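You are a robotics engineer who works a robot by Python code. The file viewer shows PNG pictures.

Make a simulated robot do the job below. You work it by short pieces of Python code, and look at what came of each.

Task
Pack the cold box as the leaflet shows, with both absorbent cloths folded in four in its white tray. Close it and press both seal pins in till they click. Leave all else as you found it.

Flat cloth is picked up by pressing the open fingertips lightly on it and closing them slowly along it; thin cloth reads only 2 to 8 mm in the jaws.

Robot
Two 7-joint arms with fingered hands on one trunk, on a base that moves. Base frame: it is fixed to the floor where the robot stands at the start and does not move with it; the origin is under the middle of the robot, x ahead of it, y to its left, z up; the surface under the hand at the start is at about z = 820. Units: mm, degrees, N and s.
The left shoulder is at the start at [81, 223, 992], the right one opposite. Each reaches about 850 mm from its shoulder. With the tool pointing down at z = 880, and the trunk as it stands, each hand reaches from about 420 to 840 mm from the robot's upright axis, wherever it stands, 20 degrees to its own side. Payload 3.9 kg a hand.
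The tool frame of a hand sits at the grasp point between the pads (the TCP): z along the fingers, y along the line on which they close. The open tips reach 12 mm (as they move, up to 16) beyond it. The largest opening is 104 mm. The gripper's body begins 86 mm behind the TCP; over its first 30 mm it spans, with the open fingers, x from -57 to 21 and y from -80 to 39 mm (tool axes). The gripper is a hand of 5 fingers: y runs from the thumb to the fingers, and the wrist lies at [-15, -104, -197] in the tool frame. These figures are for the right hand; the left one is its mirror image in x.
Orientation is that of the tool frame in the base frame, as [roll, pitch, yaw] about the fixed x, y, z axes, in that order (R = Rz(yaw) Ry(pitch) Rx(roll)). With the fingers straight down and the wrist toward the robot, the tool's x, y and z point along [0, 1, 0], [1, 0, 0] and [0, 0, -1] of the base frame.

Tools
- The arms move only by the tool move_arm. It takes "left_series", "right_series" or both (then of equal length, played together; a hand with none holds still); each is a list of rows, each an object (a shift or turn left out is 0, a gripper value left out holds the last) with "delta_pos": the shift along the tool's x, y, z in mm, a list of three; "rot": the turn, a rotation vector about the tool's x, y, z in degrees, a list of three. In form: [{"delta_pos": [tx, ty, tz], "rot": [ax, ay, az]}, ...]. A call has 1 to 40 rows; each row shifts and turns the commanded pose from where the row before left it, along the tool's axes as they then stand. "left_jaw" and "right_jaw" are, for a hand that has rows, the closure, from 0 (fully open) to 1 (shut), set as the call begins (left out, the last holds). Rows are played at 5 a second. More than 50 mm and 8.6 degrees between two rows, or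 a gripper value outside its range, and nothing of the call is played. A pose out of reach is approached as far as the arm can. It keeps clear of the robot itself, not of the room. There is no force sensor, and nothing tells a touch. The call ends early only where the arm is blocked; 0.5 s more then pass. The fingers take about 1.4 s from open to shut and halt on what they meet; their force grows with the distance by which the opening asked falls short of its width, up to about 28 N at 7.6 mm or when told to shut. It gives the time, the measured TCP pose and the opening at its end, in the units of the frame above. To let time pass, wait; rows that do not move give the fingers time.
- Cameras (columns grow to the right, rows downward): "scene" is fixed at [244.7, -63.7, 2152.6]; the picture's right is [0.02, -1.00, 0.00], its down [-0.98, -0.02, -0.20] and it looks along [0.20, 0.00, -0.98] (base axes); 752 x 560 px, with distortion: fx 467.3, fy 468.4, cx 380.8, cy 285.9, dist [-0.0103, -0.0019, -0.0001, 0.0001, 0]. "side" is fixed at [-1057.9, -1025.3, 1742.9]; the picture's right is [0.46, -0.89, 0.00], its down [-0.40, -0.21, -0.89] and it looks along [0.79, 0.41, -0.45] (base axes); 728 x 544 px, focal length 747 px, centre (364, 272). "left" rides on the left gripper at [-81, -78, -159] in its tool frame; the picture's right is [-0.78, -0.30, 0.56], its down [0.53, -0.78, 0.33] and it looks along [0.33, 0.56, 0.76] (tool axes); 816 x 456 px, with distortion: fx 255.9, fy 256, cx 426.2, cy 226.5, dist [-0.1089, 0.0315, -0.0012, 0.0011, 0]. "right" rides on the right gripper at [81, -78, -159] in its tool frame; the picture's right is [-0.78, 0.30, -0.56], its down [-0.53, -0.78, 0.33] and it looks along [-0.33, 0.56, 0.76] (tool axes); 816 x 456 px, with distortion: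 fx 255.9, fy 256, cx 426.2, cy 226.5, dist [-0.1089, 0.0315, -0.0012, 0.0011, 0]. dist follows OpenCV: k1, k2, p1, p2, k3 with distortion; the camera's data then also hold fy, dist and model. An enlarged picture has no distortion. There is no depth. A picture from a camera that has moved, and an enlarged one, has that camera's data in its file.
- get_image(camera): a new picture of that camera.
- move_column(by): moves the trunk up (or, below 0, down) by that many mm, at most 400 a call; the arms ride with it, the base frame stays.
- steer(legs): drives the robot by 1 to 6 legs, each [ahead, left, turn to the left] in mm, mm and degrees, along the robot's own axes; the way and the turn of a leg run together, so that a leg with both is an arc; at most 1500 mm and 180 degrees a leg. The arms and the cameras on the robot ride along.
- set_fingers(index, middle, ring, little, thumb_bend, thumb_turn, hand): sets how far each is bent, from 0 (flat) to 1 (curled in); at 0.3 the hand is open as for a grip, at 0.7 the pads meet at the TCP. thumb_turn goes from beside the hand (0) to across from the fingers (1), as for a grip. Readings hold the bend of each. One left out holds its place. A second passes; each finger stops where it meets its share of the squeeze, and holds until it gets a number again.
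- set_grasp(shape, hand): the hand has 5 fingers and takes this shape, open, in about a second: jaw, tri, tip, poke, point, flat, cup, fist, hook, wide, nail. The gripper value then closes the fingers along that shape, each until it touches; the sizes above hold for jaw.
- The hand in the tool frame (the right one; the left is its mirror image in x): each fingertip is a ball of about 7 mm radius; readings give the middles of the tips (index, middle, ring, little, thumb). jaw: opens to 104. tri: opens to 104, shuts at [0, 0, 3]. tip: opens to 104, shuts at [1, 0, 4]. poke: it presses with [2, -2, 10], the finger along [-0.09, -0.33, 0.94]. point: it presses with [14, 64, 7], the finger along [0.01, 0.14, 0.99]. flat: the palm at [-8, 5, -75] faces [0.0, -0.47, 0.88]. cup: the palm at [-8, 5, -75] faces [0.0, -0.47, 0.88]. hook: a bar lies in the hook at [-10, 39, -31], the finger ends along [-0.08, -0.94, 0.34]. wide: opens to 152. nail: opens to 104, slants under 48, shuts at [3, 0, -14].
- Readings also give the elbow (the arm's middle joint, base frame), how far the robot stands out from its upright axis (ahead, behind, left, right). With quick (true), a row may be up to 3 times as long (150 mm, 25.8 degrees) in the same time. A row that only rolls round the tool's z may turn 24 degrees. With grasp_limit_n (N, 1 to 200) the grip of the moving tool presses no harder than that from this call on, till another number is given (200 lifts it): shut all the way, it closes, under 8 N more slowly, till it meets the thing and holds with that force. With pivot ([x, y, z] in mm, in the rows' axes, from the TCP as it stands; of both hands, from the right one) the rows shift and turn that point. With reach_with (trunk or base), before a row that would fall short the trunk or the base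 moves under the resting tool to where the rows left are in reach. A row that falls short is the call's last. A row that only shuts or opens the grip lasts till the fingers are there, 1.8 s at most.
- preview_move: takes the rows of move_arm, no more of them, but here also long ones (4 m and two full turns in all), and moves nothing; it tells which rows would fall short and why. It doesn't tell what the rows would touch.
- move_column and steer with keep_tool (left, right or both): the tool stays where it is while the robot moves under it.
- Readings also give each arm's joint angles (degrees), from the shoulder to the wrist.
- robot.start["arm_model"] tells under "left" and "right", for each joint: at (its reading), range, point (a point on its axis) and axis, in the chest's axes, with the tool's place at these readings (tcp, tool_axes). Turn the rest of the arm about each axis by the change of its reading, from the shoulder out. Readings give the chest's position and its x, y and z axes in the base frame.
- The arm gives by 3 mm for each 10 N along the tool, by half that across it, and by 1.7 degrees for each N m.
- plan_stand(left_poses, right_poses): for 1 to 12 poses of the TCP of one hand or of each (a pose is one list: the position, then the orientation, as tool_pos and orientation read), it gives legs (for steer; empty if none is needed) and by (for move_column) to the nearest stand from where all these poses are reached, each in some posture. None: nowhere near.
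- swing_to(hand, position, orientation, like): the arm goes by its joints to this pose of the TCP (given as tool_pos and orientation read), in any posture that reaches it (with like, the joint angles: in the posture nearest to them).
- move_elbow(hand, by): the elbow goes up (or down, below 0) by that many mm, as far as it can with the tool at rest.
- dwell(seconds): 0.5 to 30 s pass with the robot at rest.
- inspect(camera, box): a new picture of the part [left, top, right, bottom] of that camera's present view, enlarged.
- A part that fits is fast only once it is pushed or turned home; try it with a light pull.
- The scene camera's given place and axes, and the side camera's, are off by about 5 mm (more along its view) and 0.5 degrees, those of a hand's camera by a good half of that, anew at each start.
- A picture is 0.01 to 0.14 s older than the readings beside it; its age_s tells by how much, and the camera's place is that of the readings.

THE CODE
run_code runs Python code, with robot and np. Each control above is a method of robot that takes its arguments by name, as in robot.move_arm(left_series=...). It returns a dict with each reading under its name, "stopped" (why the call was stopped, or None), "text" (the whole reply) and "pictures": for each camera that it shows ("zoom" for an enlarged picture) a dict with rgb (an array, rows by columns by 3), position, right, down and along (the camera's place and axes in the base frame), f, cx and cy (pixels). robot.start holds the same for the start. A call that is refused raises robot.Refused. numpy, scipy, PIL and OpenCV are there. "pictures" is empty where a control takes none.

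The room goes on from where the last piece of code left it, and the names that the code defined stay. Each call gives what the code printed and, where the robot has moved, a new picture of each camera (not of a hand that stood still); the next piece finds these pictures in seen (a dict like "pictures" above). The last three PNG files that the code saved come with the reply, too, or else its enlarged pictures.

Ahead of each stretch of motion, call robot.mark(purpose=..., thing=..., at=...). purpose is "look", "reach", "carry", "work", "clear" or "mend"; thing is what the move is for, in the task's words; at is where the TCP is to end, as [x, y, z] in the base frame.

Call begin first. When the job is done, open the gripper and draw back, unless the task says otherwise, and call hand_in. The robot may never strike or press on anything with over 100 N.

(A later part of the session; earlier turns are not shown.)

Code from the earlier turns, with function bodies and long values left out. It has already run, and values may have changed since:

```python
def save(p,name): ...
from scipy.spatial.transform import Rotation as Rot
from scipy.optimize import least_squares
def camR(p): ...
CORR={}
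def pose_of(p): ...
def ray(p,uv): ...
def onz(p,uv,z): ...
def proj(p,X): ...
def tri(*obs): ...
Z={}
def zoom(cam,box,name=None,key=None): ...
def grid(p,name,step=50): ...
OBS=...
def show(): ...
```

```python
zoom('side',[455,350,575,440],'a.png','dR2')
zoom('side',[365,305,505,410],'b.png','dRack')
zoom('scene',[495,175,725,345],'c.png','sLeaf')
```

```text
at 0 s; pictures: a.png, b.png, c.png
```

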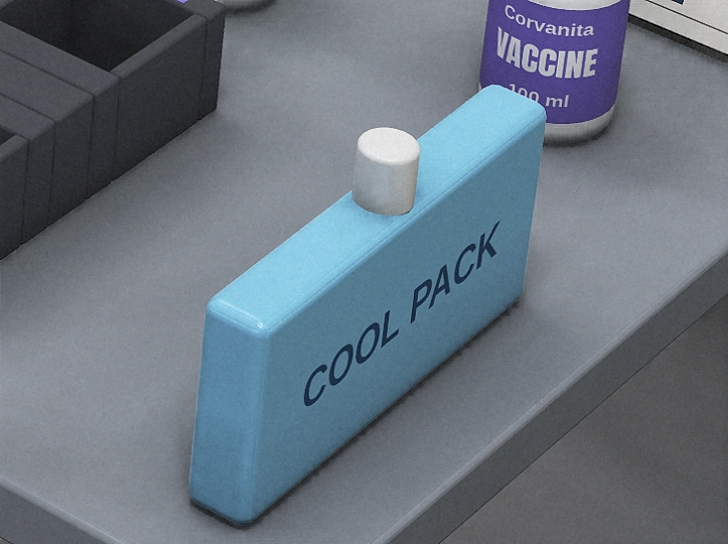

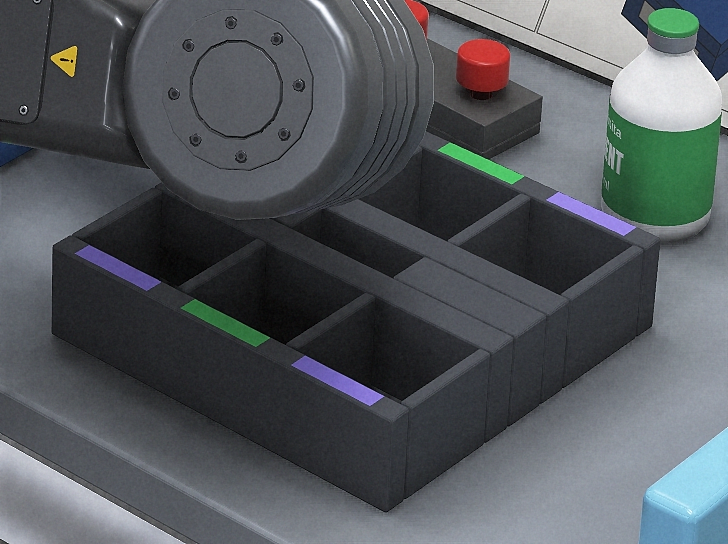

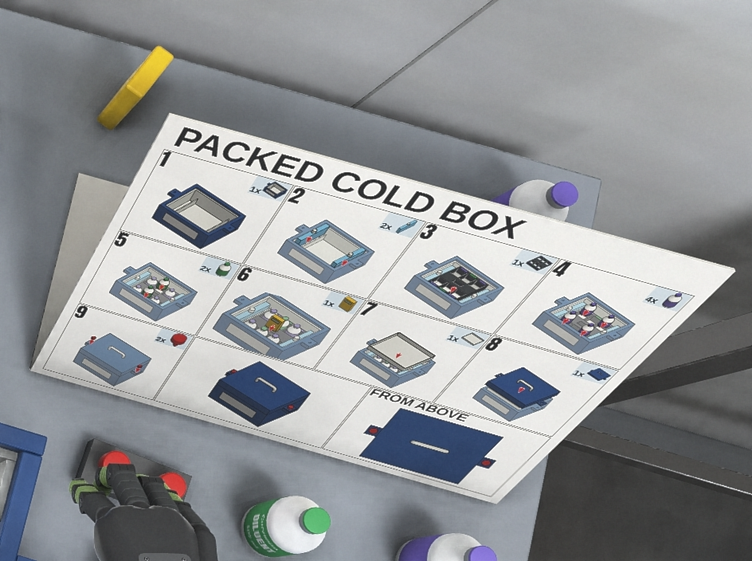

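```python
zoom('side',[430,180,640,370],None,'dLeaf')
OBS.update({
'gR':[('sR1',(202,118)),('dR1',(151,84)),('dRack',(673,22))],
'pR':[('sR1',(521,192)),('dR1',(485,206))],
'pBack':[('sLeaf',(564,194)),('dLeaf',(617,286))],
'pL1':[('sL1',(488,88)),('dL1',(596,162)),('lL1',(287,152))],
'pL2':[('sL1',(368,379)),('dL1',(333,247)),('lL1',(282,352))],
'gL':[('sL1',(176,416)),('dL1',(142,227)),('dL2',(640,221))],
'packL':[('sL2',(111,393)),('dL2',(175,112))],
'packR':[('sR2',(476,293)),('dR2',(388,144))],
'lidFL':[('sLid',(224,24)),('rLid',(328,35)),('lLid',(204,138)),('lL1',(464,53))],
'lidNL':[('sLid',(70,318)),('rLid',(102,7)),('lLid',(211,323)),('lL1',(475,328))],
'lidFR':[('sLid',(626,209)),('rLid',(475,249))],
'lidHR':[('sLid',(567,390)),('rLid',(401,311))],
'lidHL':[('sLid',(123.5,181)),('lL1',(466,211))],
'leafTL':[('sLeaf',(170,113)),('rLid',(677,203)),('dLeaf',(187,23))],
'leafTR':[('sLeaf',(736,269)),('dLeaf',(642,155))],
'leafBR':[('sLeaf',(497,503)),('dLeaf',(501,520))],
'trayFL':[('sL2',(352,52)),('dL1',(148,74))],
'trayFR':[('sL2',(672,72)),('dL1',(521,154)),('lL1',(215,184))],
'trayNL':[('sL2',(318,277)),('dL2',(459,182))],
'yFR':[('sL2',(591,509)),('dL1',(77,432)),('dL2',(584,396))],
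'pinkFL':[('sL2',(638,530)),('dL1',(123,457))],
'rackFR':[('sR1',(219,319)),('dRack',(659,238)),('rR1',(391,282))],
'pin2':[('dRack',(484,52)),('rR1',(314,93))],
})
OBS['bFL'].append(('lLid',(560,388))); OBS['bFL'].append(('sLid',(238,496)))
KNOWN={'idx':((646,37.1,980.2),[('dL1',(434,176))]),'mid':((647.1,54.2,979.6),[('dL1',(404,172))]),'thb':((529.7,43.3,980.8),[('dL1',(286,256))])}
def bundle(verbose=True):
    cams=['scene','side','left','right']
    names=[k for k,o in OBS.items() if len(o)>1]
    X0=[tri(*[(Z[a],b) for a,b in OBS[k]])[0] for k in names]
    def setc(v):
        for i,c in enumerate(cams):
            CORR[c]=(Rot.from_rotvec(np.radians(v[6*i:6*i+3])).as_matrix(),v[6*i+3:6*i+6].copy())
    def res(v,det=False):
        setc(v); out=[];D=[]
        for i,c in enumerate(cams):
            s=1 if i<2 else 0.55
            out+=list(v[6*i:6*i+3]/(0.4*s)); out+=list(v[6*i+3:6*i+6]/(4.5*s))
        for j,k in enumerate(names):
            X=v[24+3*j:27+3*j]
            for a,b in OBS[k]:
                e=(proj(Z[a],X)[0]-b); out+=list(e/1.5); D.append((k,a,e))
        for k,(X,o) in KNOWN.items():
            for a,b in o:
                e=(proj(Z[a],X)[0]-b); out+=list(e/3); D.append((k,a,e))
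        return D if det else np.array(out)
    v0=np.concatenate([np.zeros(24)]+X0)
    s=least_squares(res,v0,loss='soft_l1',f_scale=1.5)
    D=res(s.x,True)
    P={k:s.x[24+3*j:27+3*j] for j,k in enumerate(names)}
    if verbose:
        with np.printoptions(precision=2): print(s.x[:24].reshape(4,6))
        print('big:',[(k,a,e.round(1).tolist()) for k,a,e in D if np.linalg.norm(e)>2.5])
    return P
P=bundle()
for k in P: print(k,P[k])
```

```text
[[-0.1   0.33  0.17  0.1  -0.51 -5.41]
 [-0.23  0.03 -0.2  -0.68 -2.69  0.69]
 [ 0.16 -0.13  0.02 -3.87 -0.77 -3.07]
 [ 0.05 -0.03  0.17  0.71 -3.07 -0.92]]
big: [('bFL', 'rbox', [2.7, -0.2])]
earL [398.5 -56.2 960.7]
earR [ 306.6 -378.7  960.8]
bFL [ 505.4 -105.8  959.7]
bFR [ 424.3 -393.   958.4]
bNR [ 200.1 -330.   956.8]
dLF [ 467.6 -151.8  890.3]
dRF [ 417.  -335.6  878.8]
dLFb [ 470.7 -152.   839.4]
gR [ 366.8 -621.4  918.1]
pR [ 338.3 -753.8  918.5]
pBack [ 648.1 -849.9  917.4]
pL1 [838.4  58.8 919.1]
pL2 [675.7 114.7 919.3]
gL [653.7 212.4 919.4]
packL [668.3 568.9 920.7]
packR [ 145.1 -744.6  918.8]
lidFL [852.9 -95.2 869.2]
lidNL [642.6   4.1 868.9]
lidFR [ 726.7 -364.9  868.7]
lidHR [ 613.7 -332.9  823. ]
lidHL [756.9 -28.3 822.8]
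leafTL [ 649.1 -457.2 1083.9]
leafTR [ 539.2 -862.7 1083.5]
leafBR [ 394.6 -823.1  824.1]
trayFL [982.7 439.5 858.2]
trayFR [969.8 181.2 858.7]
trayNL [790.7 450.9 854.3]
yFR [615.1 232.2 819.7]
pinkFL [599.1 193.4 820.5]
rackFR [ 284.3 -647.9  862.7]
pin2 [ 399.  -525.8  860.4]
at 0 s; pictures: 037_zoom.png
```

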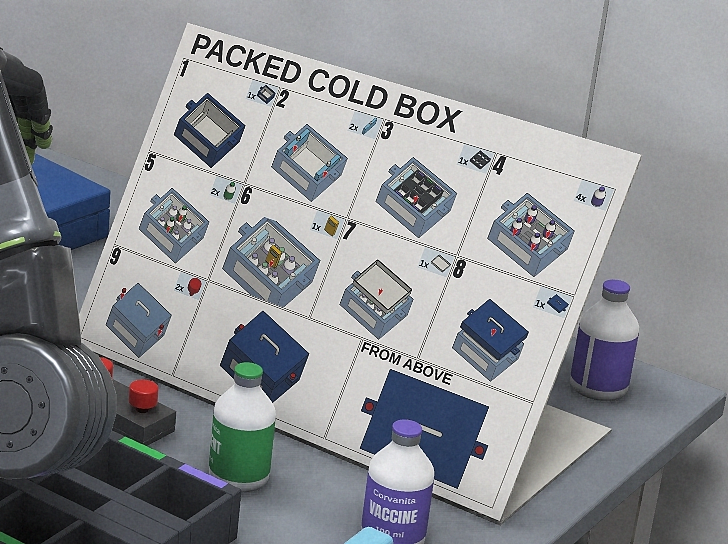

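```python
BC=(P['earL']+P['earR'])/2; d=P['earL']-P['earR']; BA=np.degrees(np.arctan2(d[1],d[0]))-90
def Rz(a): return Rot.from_euler('z',a,degrees=True).as_matrix()
def tob(X): 
    Y=Rz(-BA)@(np.array(X,float)-[BC[0],BC[1],0]); return Y
def frb(X): return Rz(BA)@np.array(X,float)+[BC[0],BC[1],0]
print(BC,BA)
for k in P: print(k,tob(P[k]))
print('box')
for n,uv,z in [('oFL',(176,30),960),('oFR',(650,171),960),('oNR',(553,550),960),('oNL',(64,399),960),
  ('iFL',(193,60),960),('iNL',(101,374),960),('iFR',(616,192),960),('iNR',(532,517),960),
  ('linFL',(199,79),945),('linFR',(598,202),945),('linNL',(113,373),945),('linNR',(520,502),945),
  ('dLF',(242,112),888),('dLN',(163,386),888),('dRF',(527,198),888),('dRN',(455,476),888)]:
    print(n,tob(onz(Z['sbox'],uv,z)))
print('liner corner',tob(tri((Z['sbox'],(199,79)),(Z['dbox'],(308,106)),(Z['rLid'],(105,110)))[0]))
print('packR')
for uv in [(456,83),(507,94),(435,497),(383,484)]: print(onz(Z['sR2'],uv,898))
for uv in [(362,80),(292,452)]: print(onz(Z['sR2'],uv,820))
print(tri((Z['sR2'],(434,494)),(Z['dR2'],(265,332))),tri((Z['sR2'],(385,482)),(Z['dR2'],(207,304))),tri((Z['sR2'],(506,96)),(Z['dR2'],(545,110))),tri((Z['sR2'],(457,85)),(Z['dR2'],(491,86))))
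print('packL')
for uv in [(153,297),(178,305),(93,511),(68,499)]: print(onz(Z['sL2'],uv,898))
print('rack')
for uv in [(53,246),(392,424),(659,238)]: print(onz(Z['dRack'],uv,862.7))
for uv in [(52,333),(387,512),(653,325)]: print(onz(Z['dRack'],uv,820))
```

```text
[ 352.6 -217.4  960.7] -15.897286577581895
earL [  0.  167.7 960.7]
earR [   0.  -167.7  960.8]
bFL [116.4 149.2 959.7]
bFR [ 117.1 -149.2  958.4]
bNR [-115.8 -150.   956.8]
dLF [ 92.6  94.7 890.3]
dRF [ 94.4 -95.9 878.8]
dLFb [ 95.7  95.3 839.4]
gR [ 124.4 -384.6  918.1]
pR [ 133.2 -519.7  918.5]
pBack [ 457.5 -527.3  917.4]
pL1 [391.6 398.7 919.1]
pL2 [219.8 408.  919.3]
gL [171.9 495.9 919.4]
packL [ 88.3 842.8 920.7]
packR [ -55.1 -563.8  918.8]
lidFL [447.7 254.6 869.2]
lidNL [218.2 292.5 868.9]
lidFR [400.2 -39.3 868.7]
lidHR [282.8 -39.5 823. ]
lidHL [337.1 292.6 822.8]
leafTL [ 350.9 -149.3 1083.9]
leafTR [ 356.2 -569.5 1083.5]
leafBR [ 206.3 -571.   824.1]
trayFL [426.1 804.5 858.2]
trayFR [484.4 552.4 858.7]
trayNL [238.3 762.8 854.3]
yFR [129.4 504.4 819.7]
pinkFL [124.6 462.6 820.5]
rackFR [  52.3 -432.6  862.7]
pin2 [ 129.1 -283.9  860.4]
box
oFL [115.9 149.1 960. ]
oFR [ 116.8 -149.   960. ]
oNR [-115.9 -149.4  960. ]
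oNL [-116.8  148.3  960. ]
iFL [101.1 133.9 960. ]
iNL [-96.4 131.7 960. ]
iFR [  98.3 -132.6  960. ]
iNR [-101.4 -132.9  960. ]
linFL [ 93.8 127.1 945. ]
linFR [  92.3 -126.8  945. ]
linNL [-93.1 125.2 945. ]
linNR [ -94.5 -127.1  945. ]
dLF [ 92.6  95.  888. ]
dLN [-89.1  93.3 888. ]
dRF [ 92.7 -94.5 888. ]
dRN [-88.7 -96.  888. ]
liner corner [ 94.4 126.9 947.4]
packR
[ 229.2 -755.3  898. ]
[ 225.1 -776.5  898. ]
[  61.9 -732.2  898. ]
[  66.6 -711.1  898. ]
[ 228.7 -756.2  820. ]
[  68.  -712.6  820. ]
(array([  62.7, -733. ,  895.6]), array([0.1, 0.1])) (array([  67.1, -712.7,  896.4]), array([0.2, 0.2])) (array([ 224. , -777.1,  894.9]), array([0.6, 0.6])) (array([ 228.4, -757. ,  895.3]), array([0., 0.]))
packL
[753.3 557.5 898. ]
[747.3 537.9 898. ]
[584.1 583.6 898. ]
[592.9 603.2 898. ]
rack
[ 160.9 -426.2  862.7]
[ 109.2 -598.9  862.7]
[ 283.9 -647.7  862.7]
[ 160.  -426.7  820. ]
[ 110.2 -598.7  820. ]
[ 283.2 -648.9  820. ]
at 0 s; pictures: none, as the robot has not moved
```

```python
zoom('side',[0,280,728,544],'a.png','dUnder')
zoom('scene',[505,170,585,235],'b.png','sLog')
zoom('scene',[110,200,410,420],'c.png','sCl')
```

```text
at 0 s; pictures: a.png, b.png, c.png
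```

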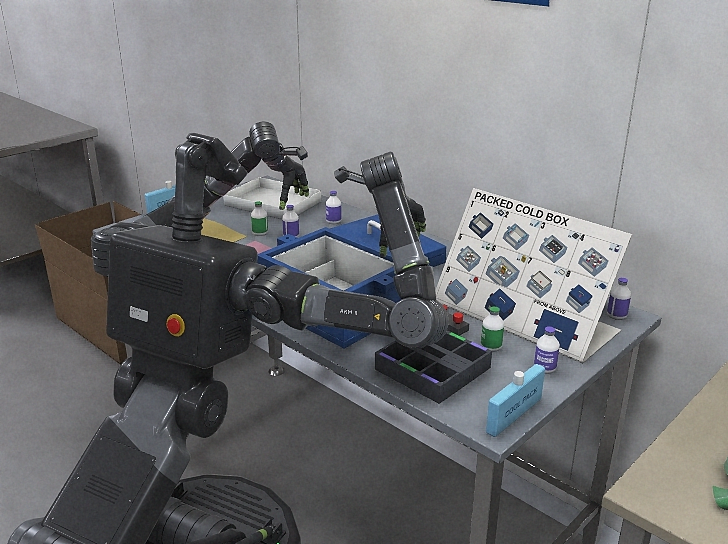

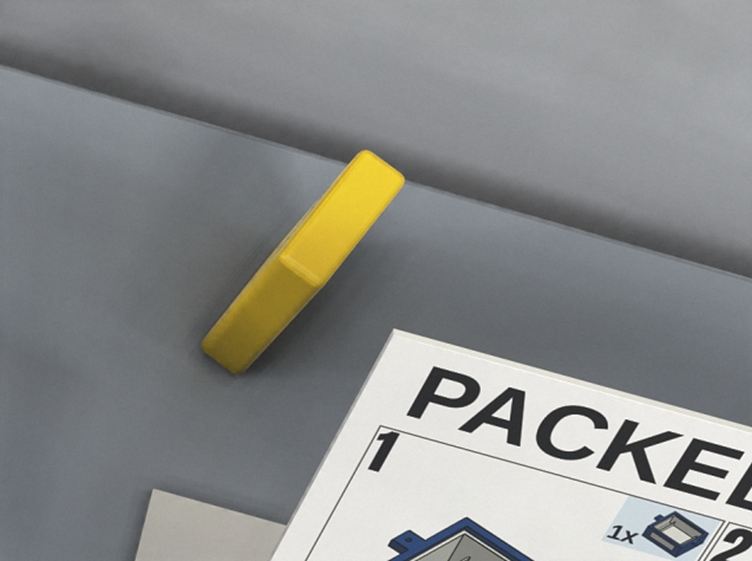

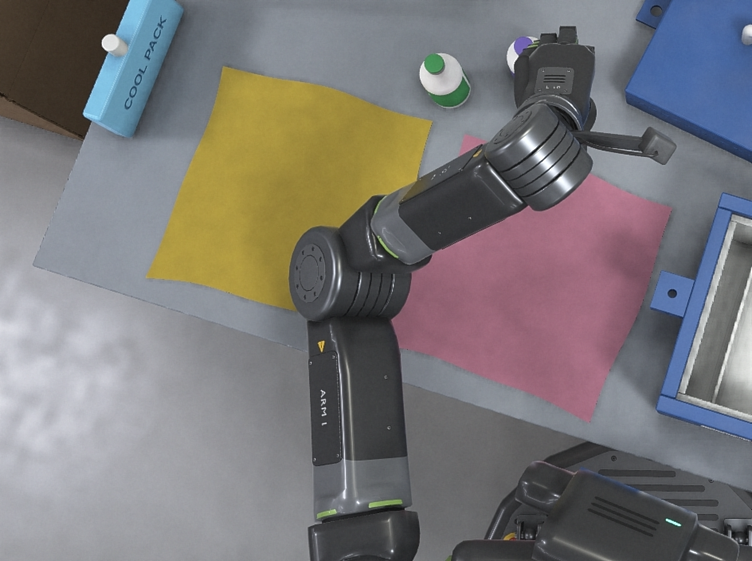

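```python
print('logger base',[onz(Z['sLog'],uv,820) for uv in [(199,349),(240,377)]])
for h in (900,905,910,915,920):
    print(h,[onz(Z['sLog'],uv,h) for uv in [(277,256),(321,287),(407,178),(364,147)]])
print('logger top in right',tri((Z['sLog'],(364,147)),(Z['rLid'],(574,287))))
for n,uv in [('yFL',(223,66)),('yFR',(432,121)),('yNL',(147,277)),('pFL',(464,135)),('pFR',(672,209)),('pNR',(591,422)),('tabNL',(33,265)),('tabN',(590,443))]:
    X=onz(Z['sCl'],uv,820); print(n,X,tob(X))
print('tabFL',tob(onz(Z['sL2'],(293,0),820)),'tabF',tob(onz(Z['sLog'],(0,65),820)),'tabNR',tob(onz(Z['sR2'],(398,560),820)))
print('foot',tob(onz(Z['sLog'],(153,489),822)), tob(onz(Z['dLeaf'],(611,429),822)), 'leafBL',tob(onz(Z['sLeaf'],(30,371),824)))
print('wall base', tob(onz(Z['dUnder'],(300,365),0)))
import inspect as _i
print([a for a in dir(robot) if not a.startswith('_')])
for nm,poses in [('pBack',dict(right_poses=[[648,-850,912,180,0,74]])),('log',dict(right_poses=[[800,-480,900,180,0,74]])),('packs',dict(right_poses=[[145,-744,910,180,0,74],[320,-325,930,180,0,74]],left_poses=[[668,569,910,180,0,74],[383,-110,930,180,0,74]]))]:
    try: print(nm,robot.plan_stand(**poses)['text'])
    except Exception as e: print(nm,e)
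```

```text
logger base [array([ 741.3, -486.3,  820. ]), array([ 731.4, -500.2,  820. ])]
900 [array([ 744. , -487.7,  900. ]), array([ 733.6, -501.6,  900. ]), array([ 772. , -531.5,  900. ]), array([ 782.6, -517.9,  900. ])]
905 [array([ 742., -486.,  905.]), array([ 731.6, -499.8,  905. ]), array([ 769.9, -529.7,  905. ]), array([ 780.4, -516.1,  905. ])]
910 [array([ 740. , -484.3,  910. ]), array([ 729.7, -498.1,  910. ]), array([ 767.8, -527.8,  910. ]), array([ 778.3, -514.2,  910. ])]
915 [array([ 738. , -482.6,  915. ]), array([ 727.7, -496.3,  915. ]), array([ 765.7, -525.9,  915. ]), array([ 776.1, -512.4,  915. ])]
920 [array([ 736. , -480.9,  920. ]), array([ 725.7, -494.6,  920. ]), array([ 763.6, -524. ,  920. ]), array([ 774. , -510.6,  920. ])]
logger top in right (array([ 790.6, -514.1,  882.2]), array([9.8, 9.8]))
yFL [677.5 485.  820. ] [120.1 764.6 820. ]
yFR [615.2 232.4 820. ] [129.4 504.6 820. ]
yNL [422.9 548.  820. ] [-142.   755.4  820. ]
pFL [599.  193.8 820. ] [124.3 463.  820. ]
pFR [515.4 -52.7 820. ] [111.5 203.1 820. ]
pNR [269.7  32.7 820. ] [-148.2  217.9  820. ]
tabNL [434.  680.4 820. ] [-167.6  885.9  820. ]
tabN [246.6  33.  820. ] [-170.6  211.9  820. ]
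tabFL [472.9 889.1 820. ] tabF [529.1 -60.2 820. ] tabNR [-168.7 -607.5  820. ]
foot [ 392.7 -148.6  822. ] [ 395.5 -568.8  822. ] leafBL [ 200.  -150.8  824. ]
wall base [575.6 802.    0. ]
['Refused', 'start']
pBack legs: [[75.0, -375.0, 0.0], [0.0, 0.0, 15.0]]
by: 200.0
log legs: [[150.0, -75.0, 0.0], [0.0, 0.0, 15.0]]
by: 200.0
packs legs: [[75.0, 0.0, 0.0], [0.0, 0.0, -30.0]]
by: 0.0
at 0 s; pictures: scene, side
```

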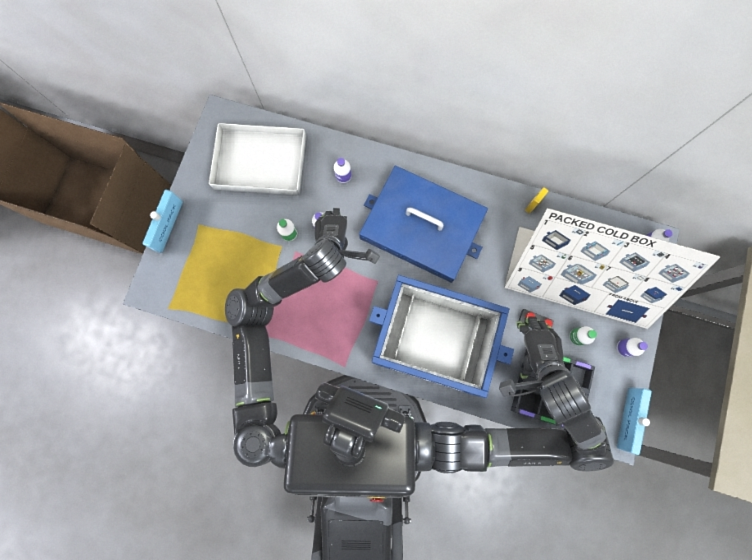

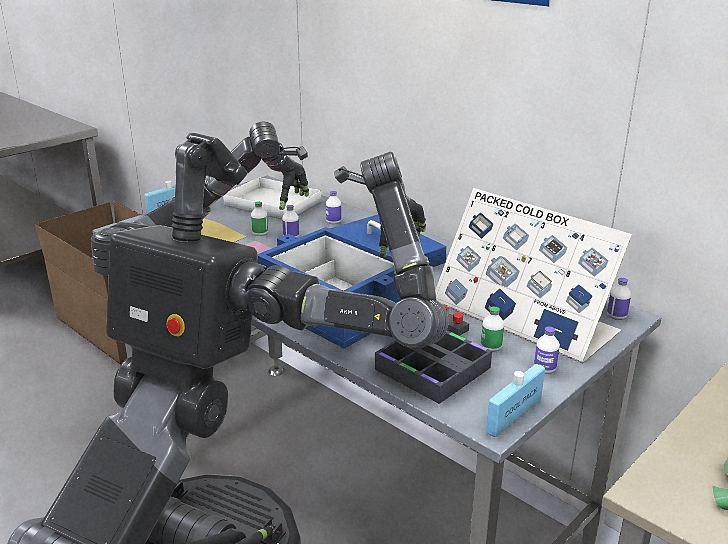

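```python
AM=robot.start['arm_model']
ST=dict(robot.start)
def eul(o): return Rot.from_euler('xyz',o,degrees=True).as_matrix()
def toeul(R): return Rot.from_matrix(R).as_euler('xyz',degrees=True)
def rv(v): return Rot.from_rotvec(np.radians(np.array(v,float))).as_matrix()
def _rot(a,t):
    K=np.array([[0,-a[2],a[1]],[a[2],0,-a[0]],[-a[1],a[0],0]]); return np.eye(3)+np.sin(t)*K+(1-np.cos(t))*K@K
MOD={}
for h in('left','right'):
    m=AM[h]; ax=np.array(m['axis']); ax/=np.linalg.norm(ax,axis=1)[:,None]
    U,_,Vt=np.linalg.svd(np.array(m['tool_axes']).T)
    MOD[h]=dict(at=np.array(m['at']),ax=ax,pt=np.array(m['point']),tcp=np.array(m['tcp']),R=U@Vt,rng=np.array(m['range']))
def fk(h,q):
    m=MOD[h]; R=np.eye(3); t=np.zeros(3); pts=[];axs=[]
    for i in range(7):
        pts.append(R@m['pt'][i]+t); axs.append(R@m['ax'][i])
        Ri=_rot(m['ax'][i],np.radians(q[i]-m['at'][i])); ti=m['pt'][i]-Ri@m['pt'][i]
        t=R@ti+t; R=R@Ri
    return R@m['tcp']+t,R@m['R'],np.array(pts),np.array(axs)
def chest(st=None):
    st=st or ST
    return np.array(st['chest position'],float),np.array(st['chest axes'],float).T
cp,cR=chest()
for h in('left','right'):
    p,R,pts,_=fk(h,ST[h+'_joint angles']); print(h,cp+cR@p,toeul(cR@R),'\n',pts@cR.T+cp, '\nwrist in tool',R.T@(pts[5]-p))
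    p,R,pts,ax=fk(h,np.zeros(7)); print(pts,p,R)
def downR(head,tiltx=0,tilty=0,box=True):
    "tool pointing down, tool y toward heading (box frame by default); tilts about tool x / y"
    a=head+(BA if box else 0)
    return Rz(a)@np.array([[0,1,0],[1,0,0],[0,0,-1.]]).T@rv([tiltx,0,0])@rv([0,tilty,0])
print(toeul(downR(0)))
print('rack pts')
for n,uv in [('p1a',(75,252)),('p1b',(146,290)),('g_a',(180,308)),('g_b',(256,347)),('p2a',(292,365)),('p2b',(370,405)),('divNtop',(262,240)),('divNtop2',(368,293)),('pockNR_far',(479,349)),('pockNR_near',(397,399)),('slotR1',(424,257)),('slotR2',(394,277)),('slotL',(325,208)),('farpockR_near',(553,292)),('farpockR_far',(634,246)),('fdiv',(525,195)),('fdivn',(452,241)),('cNL',(53,246)),('cNR',(392,424)),('cFR',(659,238))]:
    print(n,tob(onz(Z['dRack'],uv,862.7)))
```

```text
left [585.8  45.1 984.8] [179.9   0.   90.1] 
 [[  80.9  153.5  992.3]
 [  81.   223.   992.3]
 [ 177.   242.   984.3]
 [ 405.2  271.9  979. ]
 [ 442.8  206.7 1042.9]
 [ 481.1   60.1 1182. ]
 [ 514.3   60.1 1138.1]] 
wrist in tool [  14.9 -104.5 -197.3]
[[  38.1  155.3    0. ]
 [  38.1  224.8   -0.2]
 [  38.4  224.6  -98.4]
 [  58.8  224.2 -327.8]
 [  39.   224.1 -424.5]
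 [  39.4  223.7 -630.2]
 [  39.5  223.6 -685.2]] [   4.5  208.4 -850.7] [[ 0.   0.8 -0.6]
 [ 1.  -0.  -0. ]
 [-0.  -0.6 -0.8]]
right [ 309.9 -394.4 1056.8] [179.9   0.   90. ] 
 [[  80.9 -153.5  992.4]
 [  81.  -223.1  992.4]
 [  80.9 -321.3  992.9]
 [  89.3 -550.5 1012.1]
 [ 129.4 -517.  1095.9]
 [ 205.1 -409.4 1253.9]
 [ 238.3 -409.4 1210.1]] 
wrist in tool [ -15.  -104.5 -197.2]
[[  38.  -151.7    0.6]
 [  38.  -221.3    0.7]
 [  38.1 -221.5  -97.5]
 [  58.6 -221.9 -326.8]
 [  38.7 -222.  -423.6]
 [  39.1 -222.3 -629.2]
 [  39.2 -222.5 -684.1]] [   4.2 -207.7 -849.7] [[ 0.   0.8 -0.6]
 [ 1.  -0.  -0. ]
 [-0.  -0.6 -0.8]]
[180.    0.   74.1]
rack pts
p1a [-124.2 -263.   862.7]
p1b [-125.2 -303.   862.7]
g_a [-125.5 -321.7  862.7]
g_b [-125.6 -361.8  862.7]
p2a [-125.4 -380.2  862.7]
p2b [-125.5 -419.5  862.7]
divNtop [ -63.7 -313.4  862.7]
divNtop2 [ -64.4 -370.1  862.7]
pockNR_far [ -65.4 -427.2  862.7]
pockNR_near [-115.1 -424.7  862.7]
slotR1 [ -27.4 -370.3  862.7]
slotR2 [ -47.8 -370.5  862.7]
slotL [ -26.2 -316.8  862.7]
farpockR_near [ -11.7 -424.5  862.7]
farpockR_far [  39.6 -428.6  862.7]
fdiv [  40.5 -372.   862.7]
fdivn [  -9.6 -371.3  862.7]
cNL [-127.2 -253.3  862.7]
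cNR [-129.6 -433.6  862.7]
cFR [  51.9 -432.6  862.7]
at 0 s; pictures: none, as the robot has not moved
```

```python
CMD={}
def upd(r,sync=()):
    global ST
    ST={**ST,**{k:v for k,v in r.items() if k!='pictures'}}
    for h in sync: CMD[h]=(np.array(ST[h+'_tool_pos'],float),eul(ST[h+'_orientation']))
    return r
def meas(h): return np.array(ST[h+'_tool_pos'],float),eul(ST[h+'_orientation'])
robot.mark(purpose='reach',thing='cool packs',at=[145,-744,910])
r=upd(robot.move_column(by=220,keep_tool='both'),('left','right'))
print(r['text'])
```

```text
clock: 3.9
left_tool_pos: [587.1, 43.2, 982.7]
left_orientation: [-179.9, -0.1, 90.0]
left_grip_width: 103.6
left_shape: jaw
left_bend: [0.3, 0.3, 0.3, 0.3, 0.3, 0.97]
left_fingertips: [[-6.0, 58.4, 3.0], [11.1, 59.5, 3.6], [27.8, 60.4, -0.4], [43.5, 56.9, -18.9], [0.2, -57.9, 2.4]]
left_joint angles: [65.5, 15.6, -60.9, 82.7, 31.8, -85.1, 53.4]
left_elbow: [307.0, 294.0, 1103.0]
right_tool_pos: [311.1, -395.8, 1054.1]
right_orientation: [-179.9, -0.2, 90.0]
right_grip_width: 103.6
right_shape: jaw
right_bend: [0.3, 0.3, 0.3, 0.3, 0.3, 0.97]
right_fingertips: [[5.5, 56.8, 2.8], [-10.7, 59.0, 3.4], [-27.8, 58.3, 0.0], [-42.7, 57.5, -18.7], [-0.5, -58.6, 2.2]]
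right_joint angles: [-6.7, 53.0, 38.4, 136.9, 63.8, -100.6, 19.5]
right_elbow: [5.0, -492.0, 1042.0]
trunk travel left (down, up): [-345.0, 46.0]
robot x, y, heading: [1.2, -1.5, -0.0]
stands out: [660.0, 340.0, 370.0, 570.0]
chest position: [-26.5, -1.9, 1229.9]
chest axes: [[1.0, 0.0, -0.01], [0.0, 1.0, 0.0015], [0.01, -0.0015, 0.9999]]
at 4 s; pictures: scene, side
```

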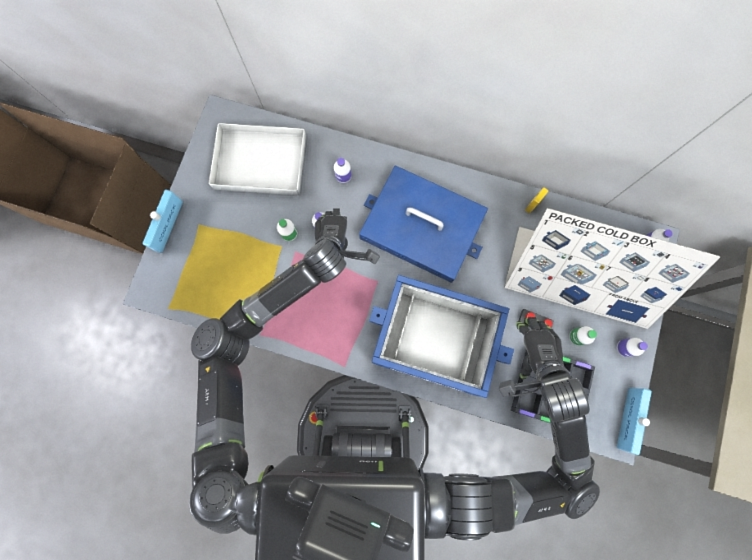

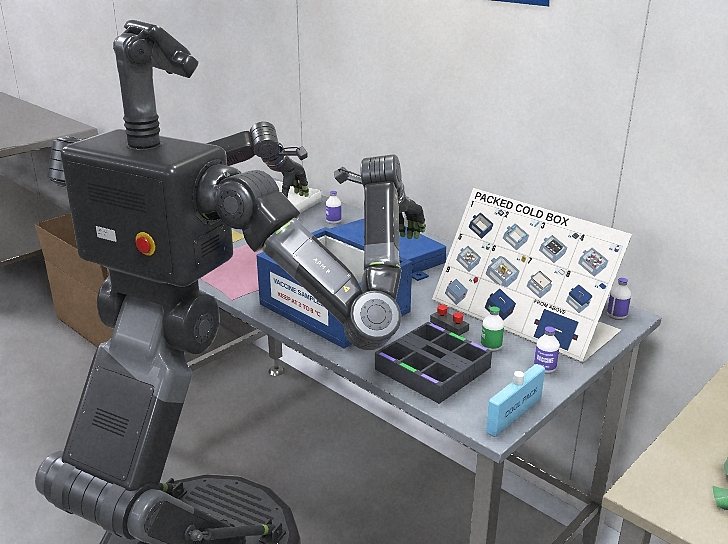

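```python
zoom('side',[410,285,510,360],'a.png','dPin')
zoom('side',[225,205,455,365],'b.png','dbox2')
zoom('scene',[160,210,400,390],'c.png','sCl2')
```

```text
at 4 s; pictures: a.png, b.png, c.png
```

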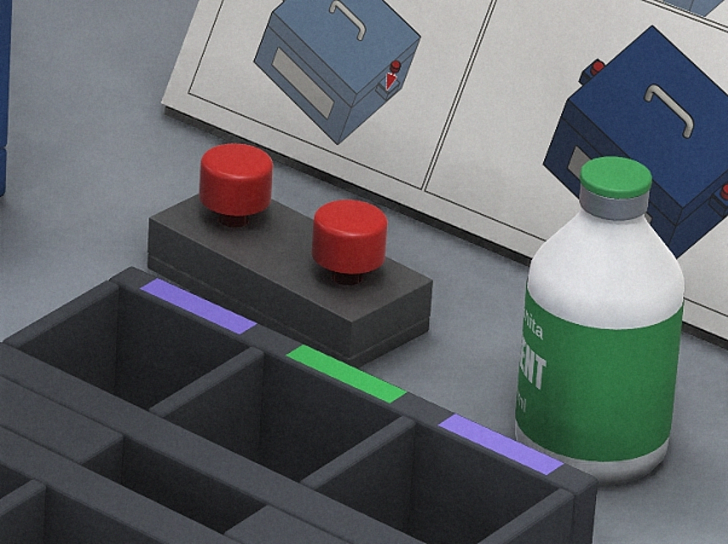

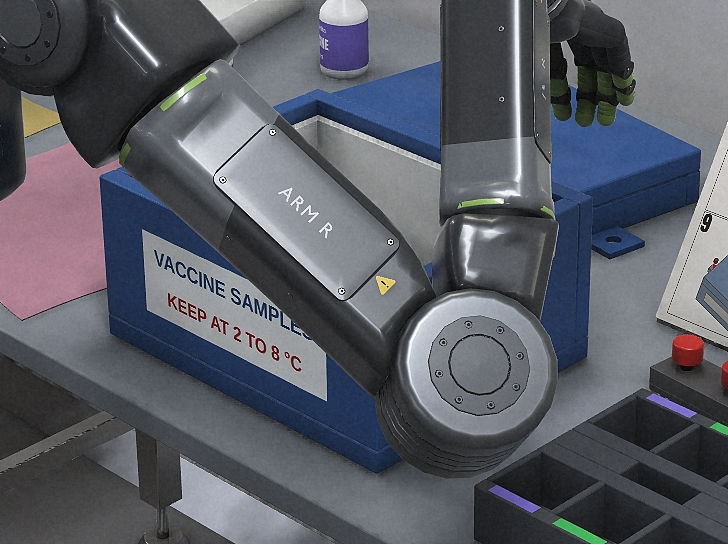

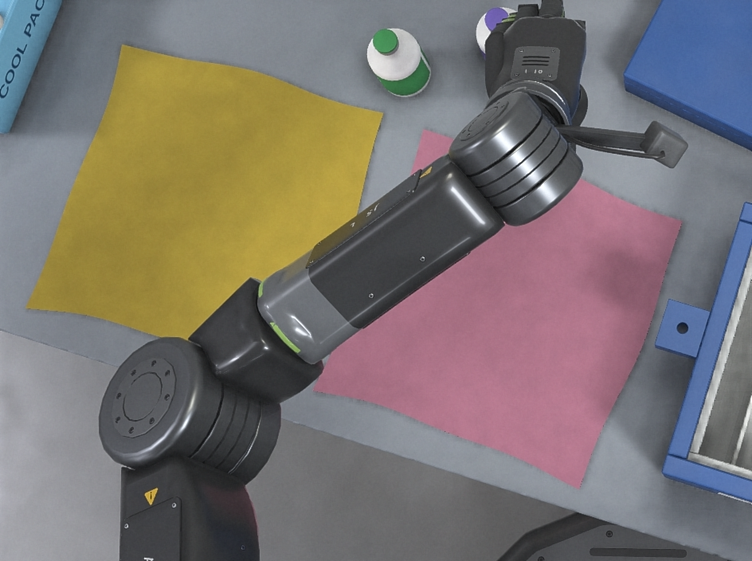

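```python
def ang(Ra,Rb): return np.degrees(np.linalg.norm(Rot.from_matrix(Ra.T@Rb).as_rotvec()))
def slerp(Ra,Rb,t): return Ra@Rot.from_rotvec(Rot.from_matrix(Ra.T@Rb).as_rotvec()*t).as_matrix()
def plan(start,wps,acc=16.,n=None,rot=8.0):
    """wps: (pos,R|None,speed mm/row[,blend]) -> poses per row, corners rounded, eased ends"""
    Ps=[np.array(start[0],float)];Rs=[start[1]];V=[];B=[0]
    for w in wps:
        Ps.append(np.array(w[0],float));Rs.append(Rs[-1] if w[1] is None else w[1]);V.append(w[2] if len(w)>2 else 45);B.append(w[3] if len(w)>3 else 30)
    m=len(V);L=[max(np.linalg.norm(Ps[i+1]-Ps[i]),ang(Rs[i],Rs[i+1])*48/rot*0.3,1e-6) for i in range(m)]
    def at(i,t): return Ps[i]+(Ps[i+1]-Ps[i])*t,slerp(Rs[i],Rs[i+1],t)
    b=[0]+[min(B[i],L[i-1]/2,L[i]/2) for i in range(1,m)]+[0]
    D=[]
    for i in range(m):
        t0=b[i]/L[i];t1=1-b[i+1]/L[i]
        for t in np.linspace(t0,t1,max(3,int((t1-t0)*L[i]/1.5)),endpoint=(i==m-1)): D.append(at(i,t)+(V[i],))
        if i<m-1:
            if b[i+1]<1e-3: D.append((Ps[i+1],Rs[i+1],min(V[i],V[i+1],4)));continue
            A=at(i,t1);C=at(i+1,b[i+1]/L[i+1])
            for t in np.linspace(0,1,max(4,int(b[i+1])),endpoint=False):
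                p=(1-t)**2*A[0]+2*t*(1-t)*Ps[i+1]+t*t*C[0]
                R=slerp(slerp(A[1],Rs[i+1],t),slerp(Rs[i+1],C[1],t),t)
                D.append((p,R,V[i]+(V[i+1]-V[i])*t))
    N=len(D);ds=np.zeros(N-1);vm=np.zeros(N)
    for k in range(N-1):
        dl=np.linalg.norm(D[k+1][0]-D[k][0]);da=ang(D[k][1],D[k+1][1])*48/rot
        ds[k]=max(dl,da,1e-9); vm[k]=min(48,min(D[k][2],48)*ds[k]/max(dl,1e-9))
    vm[0]=min(vm[0],2);vm[-1]=1.5
    for k in range(1,N): vm[k]=min(vm[k],np.sqrt(vm[k-1]**2+2*acc*ds[k-1]))
    for k in range(N-2,-1,-1): vm[k]=min(vm[k],np.sqrt(vm[k+1]**2+2*acc*ds[k]))
    T=np.concatenate([[0],np.cumsum(2*ds/(vm[1:]+vm[:-1]))])
    nn=max(int(np.ceil(T[-1])),1,n or 0);out=[]
    for j in range(1,nn+1):
        t=T[-1]*j/nn;k=min(np.searchsorted(T,t,side='right')-1,N-2);f=min(1,(t-T[k])/max(T[k+1]-T[k],1e-12))
        out.append((D[k][0]+(D[k+1][0]-D[k][0])*f,slerp(D[k][1],D[k+1][1],f)))
    return out
def rows(start,poses):
    p,R=start;out=[]
    for q,Q in poses:
        out.append(dict(delta_pos=[round(float(x),3) for x in R.T@(q-p)],rot=[round(float(x),4) for x in np.degrees(Rot.from_matrix(R.T@Q).as_rotvec())]));p,R=q,Q
    return out
def stat(hs=('left','right')):
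    for h in hs:
        p,R=meas(h);c,C=CMD[h]
        print(h,'base',p,'box',tob(p),'ori',toeul(R),'| off cmd',p-c,'%.1f deg'%ang(R,C),'| w',ST[h+'_grip_width'],ST[h+'_shape'],ST[h+'_bend'],'\n   q',ST[h+'_joint angles'],'elbow(box)',tob(ST[h+'_elbow']))
    x,y,a=ST['robot x, y, heading'];print('t',ST['clock'],'robot(box)',tob([x,y,0])[:2],round(a-BA,1),'chest',ST['chest position'],'stopped',ST['stopped'])
LAST={}
def go(left=None,right=None,lj=None,rj=None,sync=True,preview=False,acc=16.,hold=0,pre=0,quiet=False,**kw):
    W={h:w for h,w in(('left',left),('right',right)) if w is not None}
    if sync and not preview:
        for h in W:
            if sync is True or h in sync: CMD[h]=meas(h)
    PS={h:(plan(CMD[h],w,acc) if len(w) else [CMD[h]]) for h,w in W.items()}
    n=max(len(p) for p in PS.values())
    PS={h:[CMD[h]]*pre+(plan(CMD[h],w,acc,n=n) if len(w) else [CMD[h]]*n) for h,w in W.items()}
    for h in PS: PS[h]+= [PS[h][-1]]*hold
    return play(PS,lj,rj,preview,quiet,**kw)
def play(PS,lj=None,rj=None,preview=False,quiet=False,**kw):
    n=len(list(PS.values())[0])
    if preview:
        k=int(np.ceil(n/40))
        a={h+'_series':rows(CMD[h],PS[h][::-1][::k][::-1]) for h in PS}
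        print(n,'rows;',robot.preview_move(**a)['text']);return PS
    for s in range(0,n,40):
        a={h+'_series':rows(CMD[h],PS[h][s:s+40]) for h in PS}
        if s==0:
            if lj is not None:a['left_jaw']=float(lj)
            if rj is not None:a['right_jaw']=float(rj)
        r=upd(robot.move_arm(**a,**kw));LAST['r']=r
        for h in PS: CMD[h]=PS[h][s:s+40][-1]
        if r['stopped']: print('STOPPED',r['text']);break
    ex=[l for l in r['text'].split('\n') if ':' not in l or l.split(':')[0] not in r]
    if ex and not r['stopped']: print(ex)
    if not quiet: stat(PS.keys())
    return r
def chest_at(stand,z=None):
    x,y,a=stand;R=Rz(a+BA);o=frb([x,y,0]);return o+R@np.array([-27.7,0,z or 1230]),R
def ik(h,p,R,ch,q0=None,tries=12,seed=0):
    cp,cR=ch;pt=cR.T@(np.array(p)-cp);Rt=cR.T@R;m=MOD[h];lo,hi=m['rng'][:,0],m['rng'][:,1]
    rng=np.random.default_rng(seed);sol=[]
    for t in range(tries):
        q=np.array(q0,float) if (q0 is not None and t==0) else np.array([30,40,0,80,0,-60,0.])+rng.normal(size=7)*[40,30,50,20,60,25,50]
        q=np.clip(q,lo,hi)
        for it in range(80):
            pp,RR,pts,ax=fk(h,q);e=np.concatenate([pt-pp,200*Rot.from_matrix(Rt@RR.T).as_rotvec()])
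            if np.linalg.norm(e)<0.3:break
            J=np.vstack([np.cross(ax,pp-pts).T,200*ax.T])
            for _ in range(2):
                dq=np.degrees(J.T@np.linalg.solve(J@J.T+100*np.eye(6),e))
                J[:,((q<=lo)&(dq<0))|((q>=hi)&(dq>0))]=0
            dq*=min(1,20/np.abs(dq).max());q=np.clip(q+dq,lo,hi)
        if np.linalg.norm(e)<0.5: sol.append((q,pts@cR.T+cp))
    return sol
def reach(h,pb,R,stand=None,z=None,label=''):
    ch=chest_at(stand,z) if stand is not None else chest()
    s=ik(h,frb(pb),R,ch)
    if not s: print(label,h,'NO');return
    s.sort(key=lambda a:-np.min(np.minimum(a[0]-MOD[h]['rng'][:,0],MOD[h]['rng'][:,1]-a[0])))
    q,pts=s[0];print(label,h,len(s),'q',q.round(),'elbow',tob(pts[3]).round(),'wrist',tob(pts[5]).round(),'wrist/chest',(ch[1].T@(pts[5]-ch[0])).round(),'ez',np.round([min(a[1][3][2] for a in s),max(a[1][3][2] for a in s)]))
print(tob(onz(Z['sR2'],(476,293),919)))
a=onz(Z['sR2'],(456,83),896)+onz(Z['sR2'],(507,94),896)-onz(Z['sR2'],(435,497),896)-onz(Z['sR2'],(383,484),896); hR=np.degrees(np.arctan2(a[1],a[0]))-BA
a=onz(Z['sL2'],(153,297),896)+onz(Z['sL2'],(178,305),896)-onz(Z['sL2'],(93,511),896)-onz(Z['sL2'],(68,499),896); hL=np.degrees(np.arctan2(a[1],a[0]))-BA
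print(hR,hL)
reach('right',[-55,-564,910],downR(0)); reach('right',[0,112,930],downR(0)); reach('left',[88,843,910],downR(0)); reach('left',[88,843,910],downR(0),(-330,200,0))
go(right=[(frb([-55,-564,975]),downR(hR),45)],preview=True);
```

```text
[ -55.  -563.8  919. ]
0.7138954779768429 0.11215823774676537
 right 12 q [ -5. 113. -82.  75.  59.  40.  61.] elbow [-229. -394. 1337.] wrist [-159. -579. 1107.] wrist/chest [  68. -729. -121.] ez [ 994. 1337.]
 right 11 q [   8.  -10.  -22.  128.  -29. -105.   22.] elbow [-285.  -21.  914.] wrist [-104.   97. 1127.] wrist/chest [306. -94. -99.] ez [ 914. 1083.]
 left NO
 left 12 q [  4.  76.  -6.  69.  92. -49. -26.] elbow [-293.  741. 1147.] wrist [ -17.  858. 1107.] wrist/chest [ 341.  658. -123.] ez [1016. 1204.]
12 rows; every row is in reach
right fingertips at the last pose, as now bent (base frame): [[203.0, -754.0, 975.0], [199.0, -771.0, 974.0], [195.0, -787.0, 978.0], [189.0, -801.0, 997.0], [88.0, -729.0, 976.0]]
at 4 s; pictures: scene, side
```

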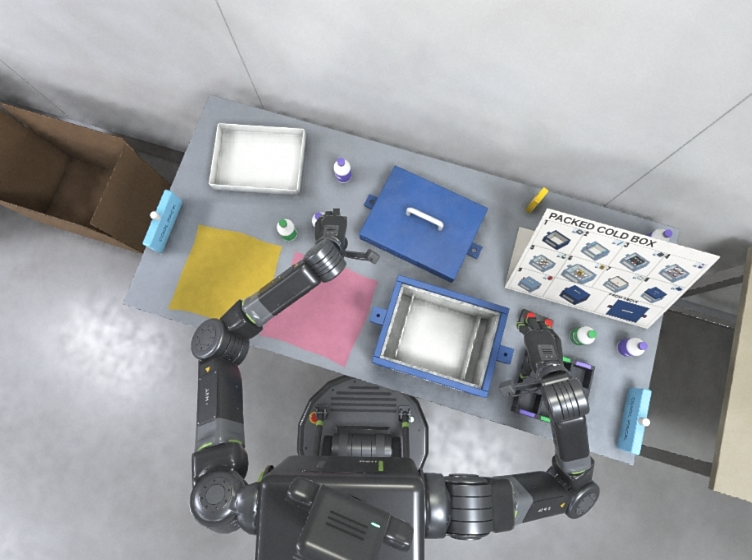

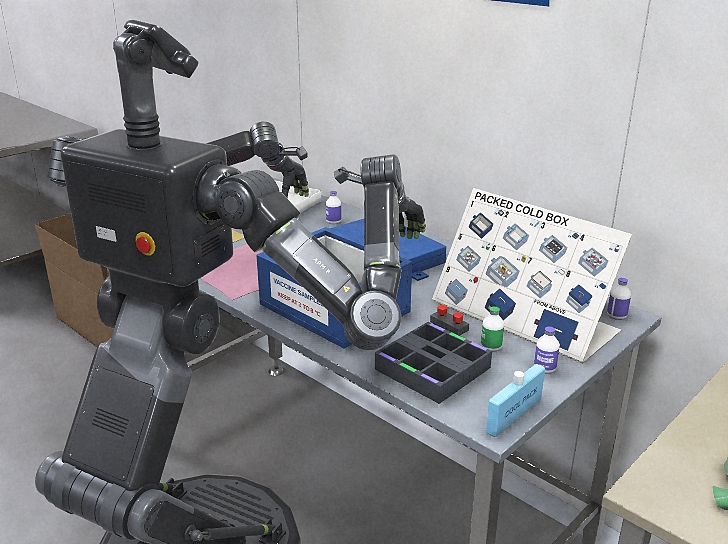

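```python
robot.mark(purpose='reach',thing='right cool pack',at=frb([-55,-564,912]).round().tolist())
r=upd(robot.set_grasp(shape='tip',hand='right')); print(r['right_bend'],r['right_fingertips'],r['right_grip_width'])
r=go(right=[(frb([-55,-564,960]),downR(hR),45)],rj=0.5)
print(r['right_bend'],r['right_fingertips'],r['right_grip_width'])
```

```text
[0.31, 0.9, 0.92, 0.92, 0.3, 0.97] [[0.8, 58.0, 3.5], [-9.3, -3.6, -42.7], [-24.8, -6.8, -50.7], [-37.3, -9.1, -56.1], [-0.5, -58.6, 2.2]] 103.4
right base [ 145.3 -744.3  961.5] box [ -55.  -563.5  961.5] ori [179.7   0.2  74.9] | off cmd [0.1 0.5 1.5] 0.4 deg | w 51.7 tip [0.5, 0.93, 0.95, 0.96, 0.5, 1.0] 
   q [-26.3, 46.8, 79.7, 79.4, 64.8, -88.5, -41.5] elbow(box) [-344.5 -365.9 1042. ]
t 8.4 robot(box) [-397.1  111.4] 15.9 chest [-27.5, -2.8, 1231.2] stopped None
[0.5, 0.93, 0.95, 0.96, 0.5, 1.0] [[0.9, 32.9, 3.9], [-9.3, -3.9, -46.8], [-25.4, -6.9, -54.9], [-35.9, -8.3, -61.6], [0.2, -34.1, 2.7]] 51.7
at 8 s; pictures: scene, right, side
```

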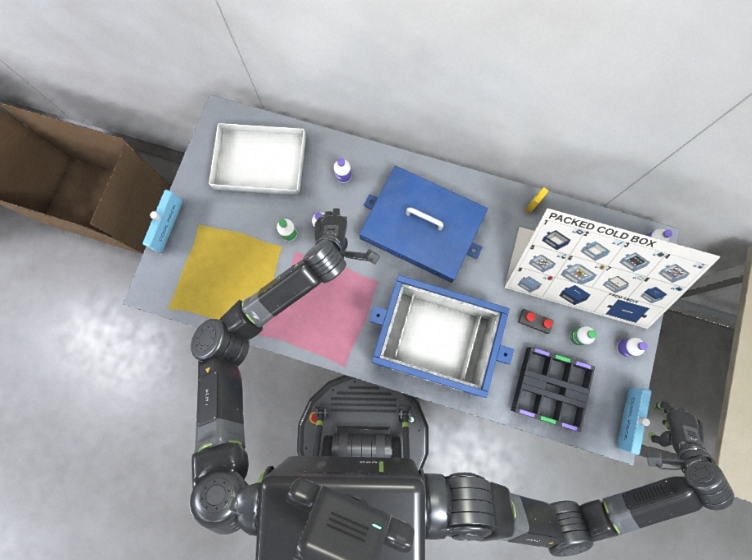

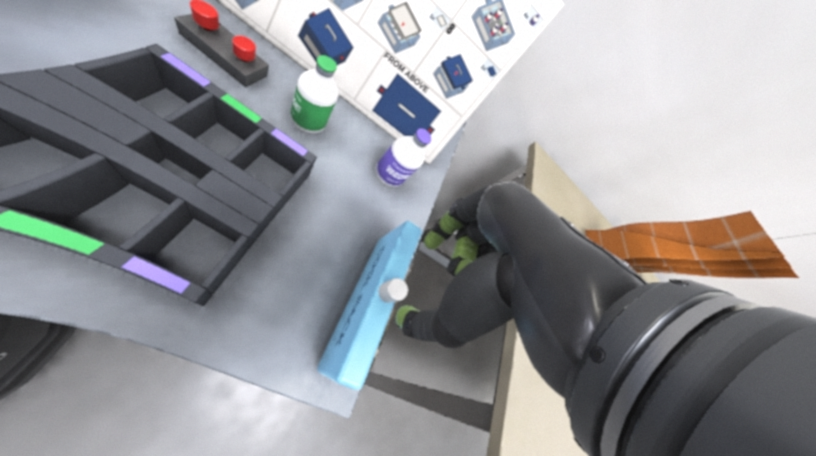

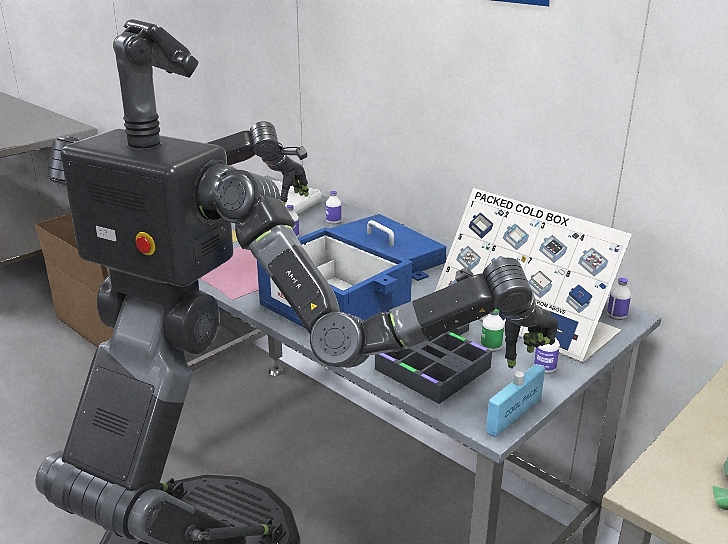

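```python
zoom('right',[300,180,520,400],'a.png','r2a')
zoom('side',[470,300,590,390],'b.png','d2a')
zoom('scene',[610,380,730,470],'c.png','s2a')
def tips(h,st=None):
    st=st or ST; return np.array(st[h+'_tool_pos'])+np.array(st[h+'_fingertips'])@eul(st[h+'_orientation']).T
T2=tips('right')
for k in('r2a','d2a','s2a'): print(k,proj(Z[k],T2[[0,4]]).round(1).tolist(),proj(Z[k],P['packR']))
```

```text
r2a [[454.6, 125.1], [404.9, 278.9]] [[387. 210.]]
d2a [[361.7, 300.3], [249.7, 384.9]] [[297.6 446.2]]
s2a [[291.6, 187.5], [265.5, 355.7]] [[225.4 261. ]]
at 8 s; pictures: a.png, b.png, c.png
```

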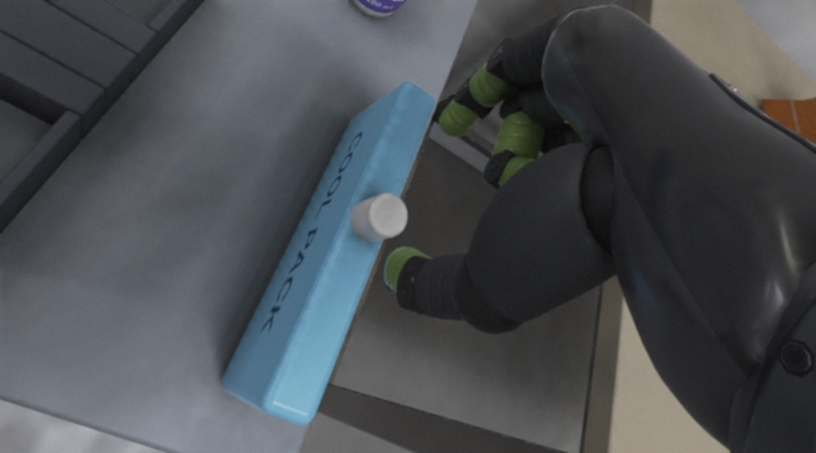

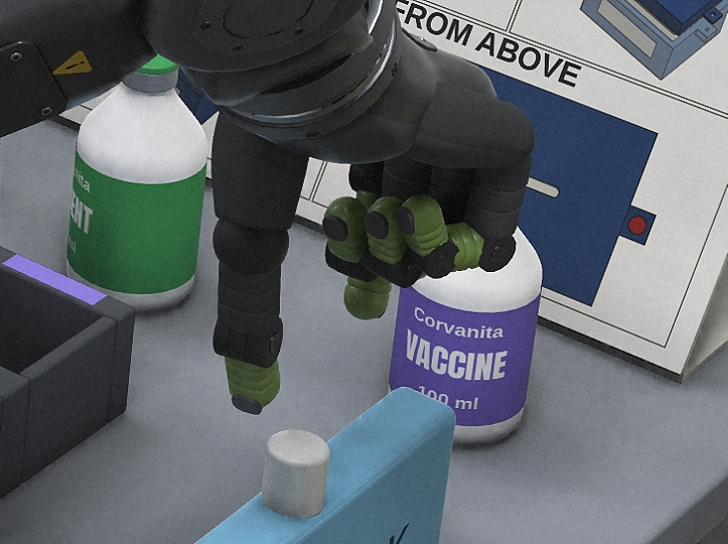

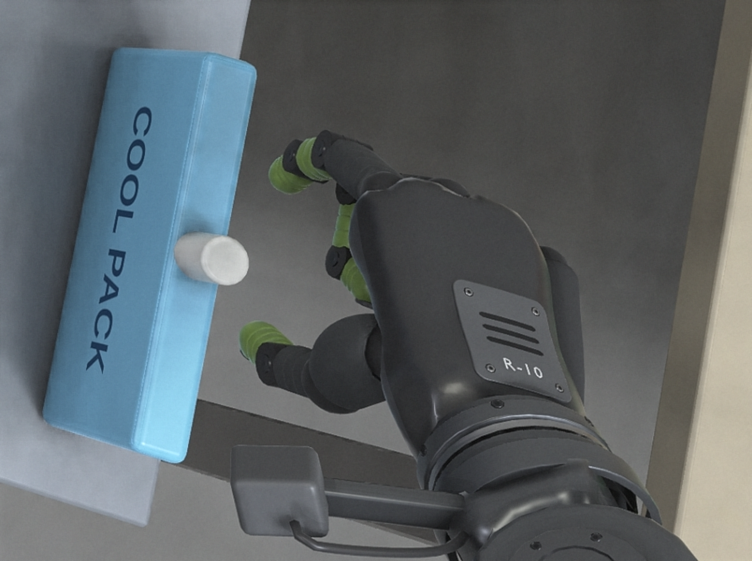

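```python
zoom('right',[130,0,450,310],'a.png','r2b')
zoom('scene',[495,340,620,436],'b.png','sRack')
zoom('scene',[495,290,595,365],'c.png','sPin')
```

```text
at 8 s; pictures: a.png, b.png, c.png
```

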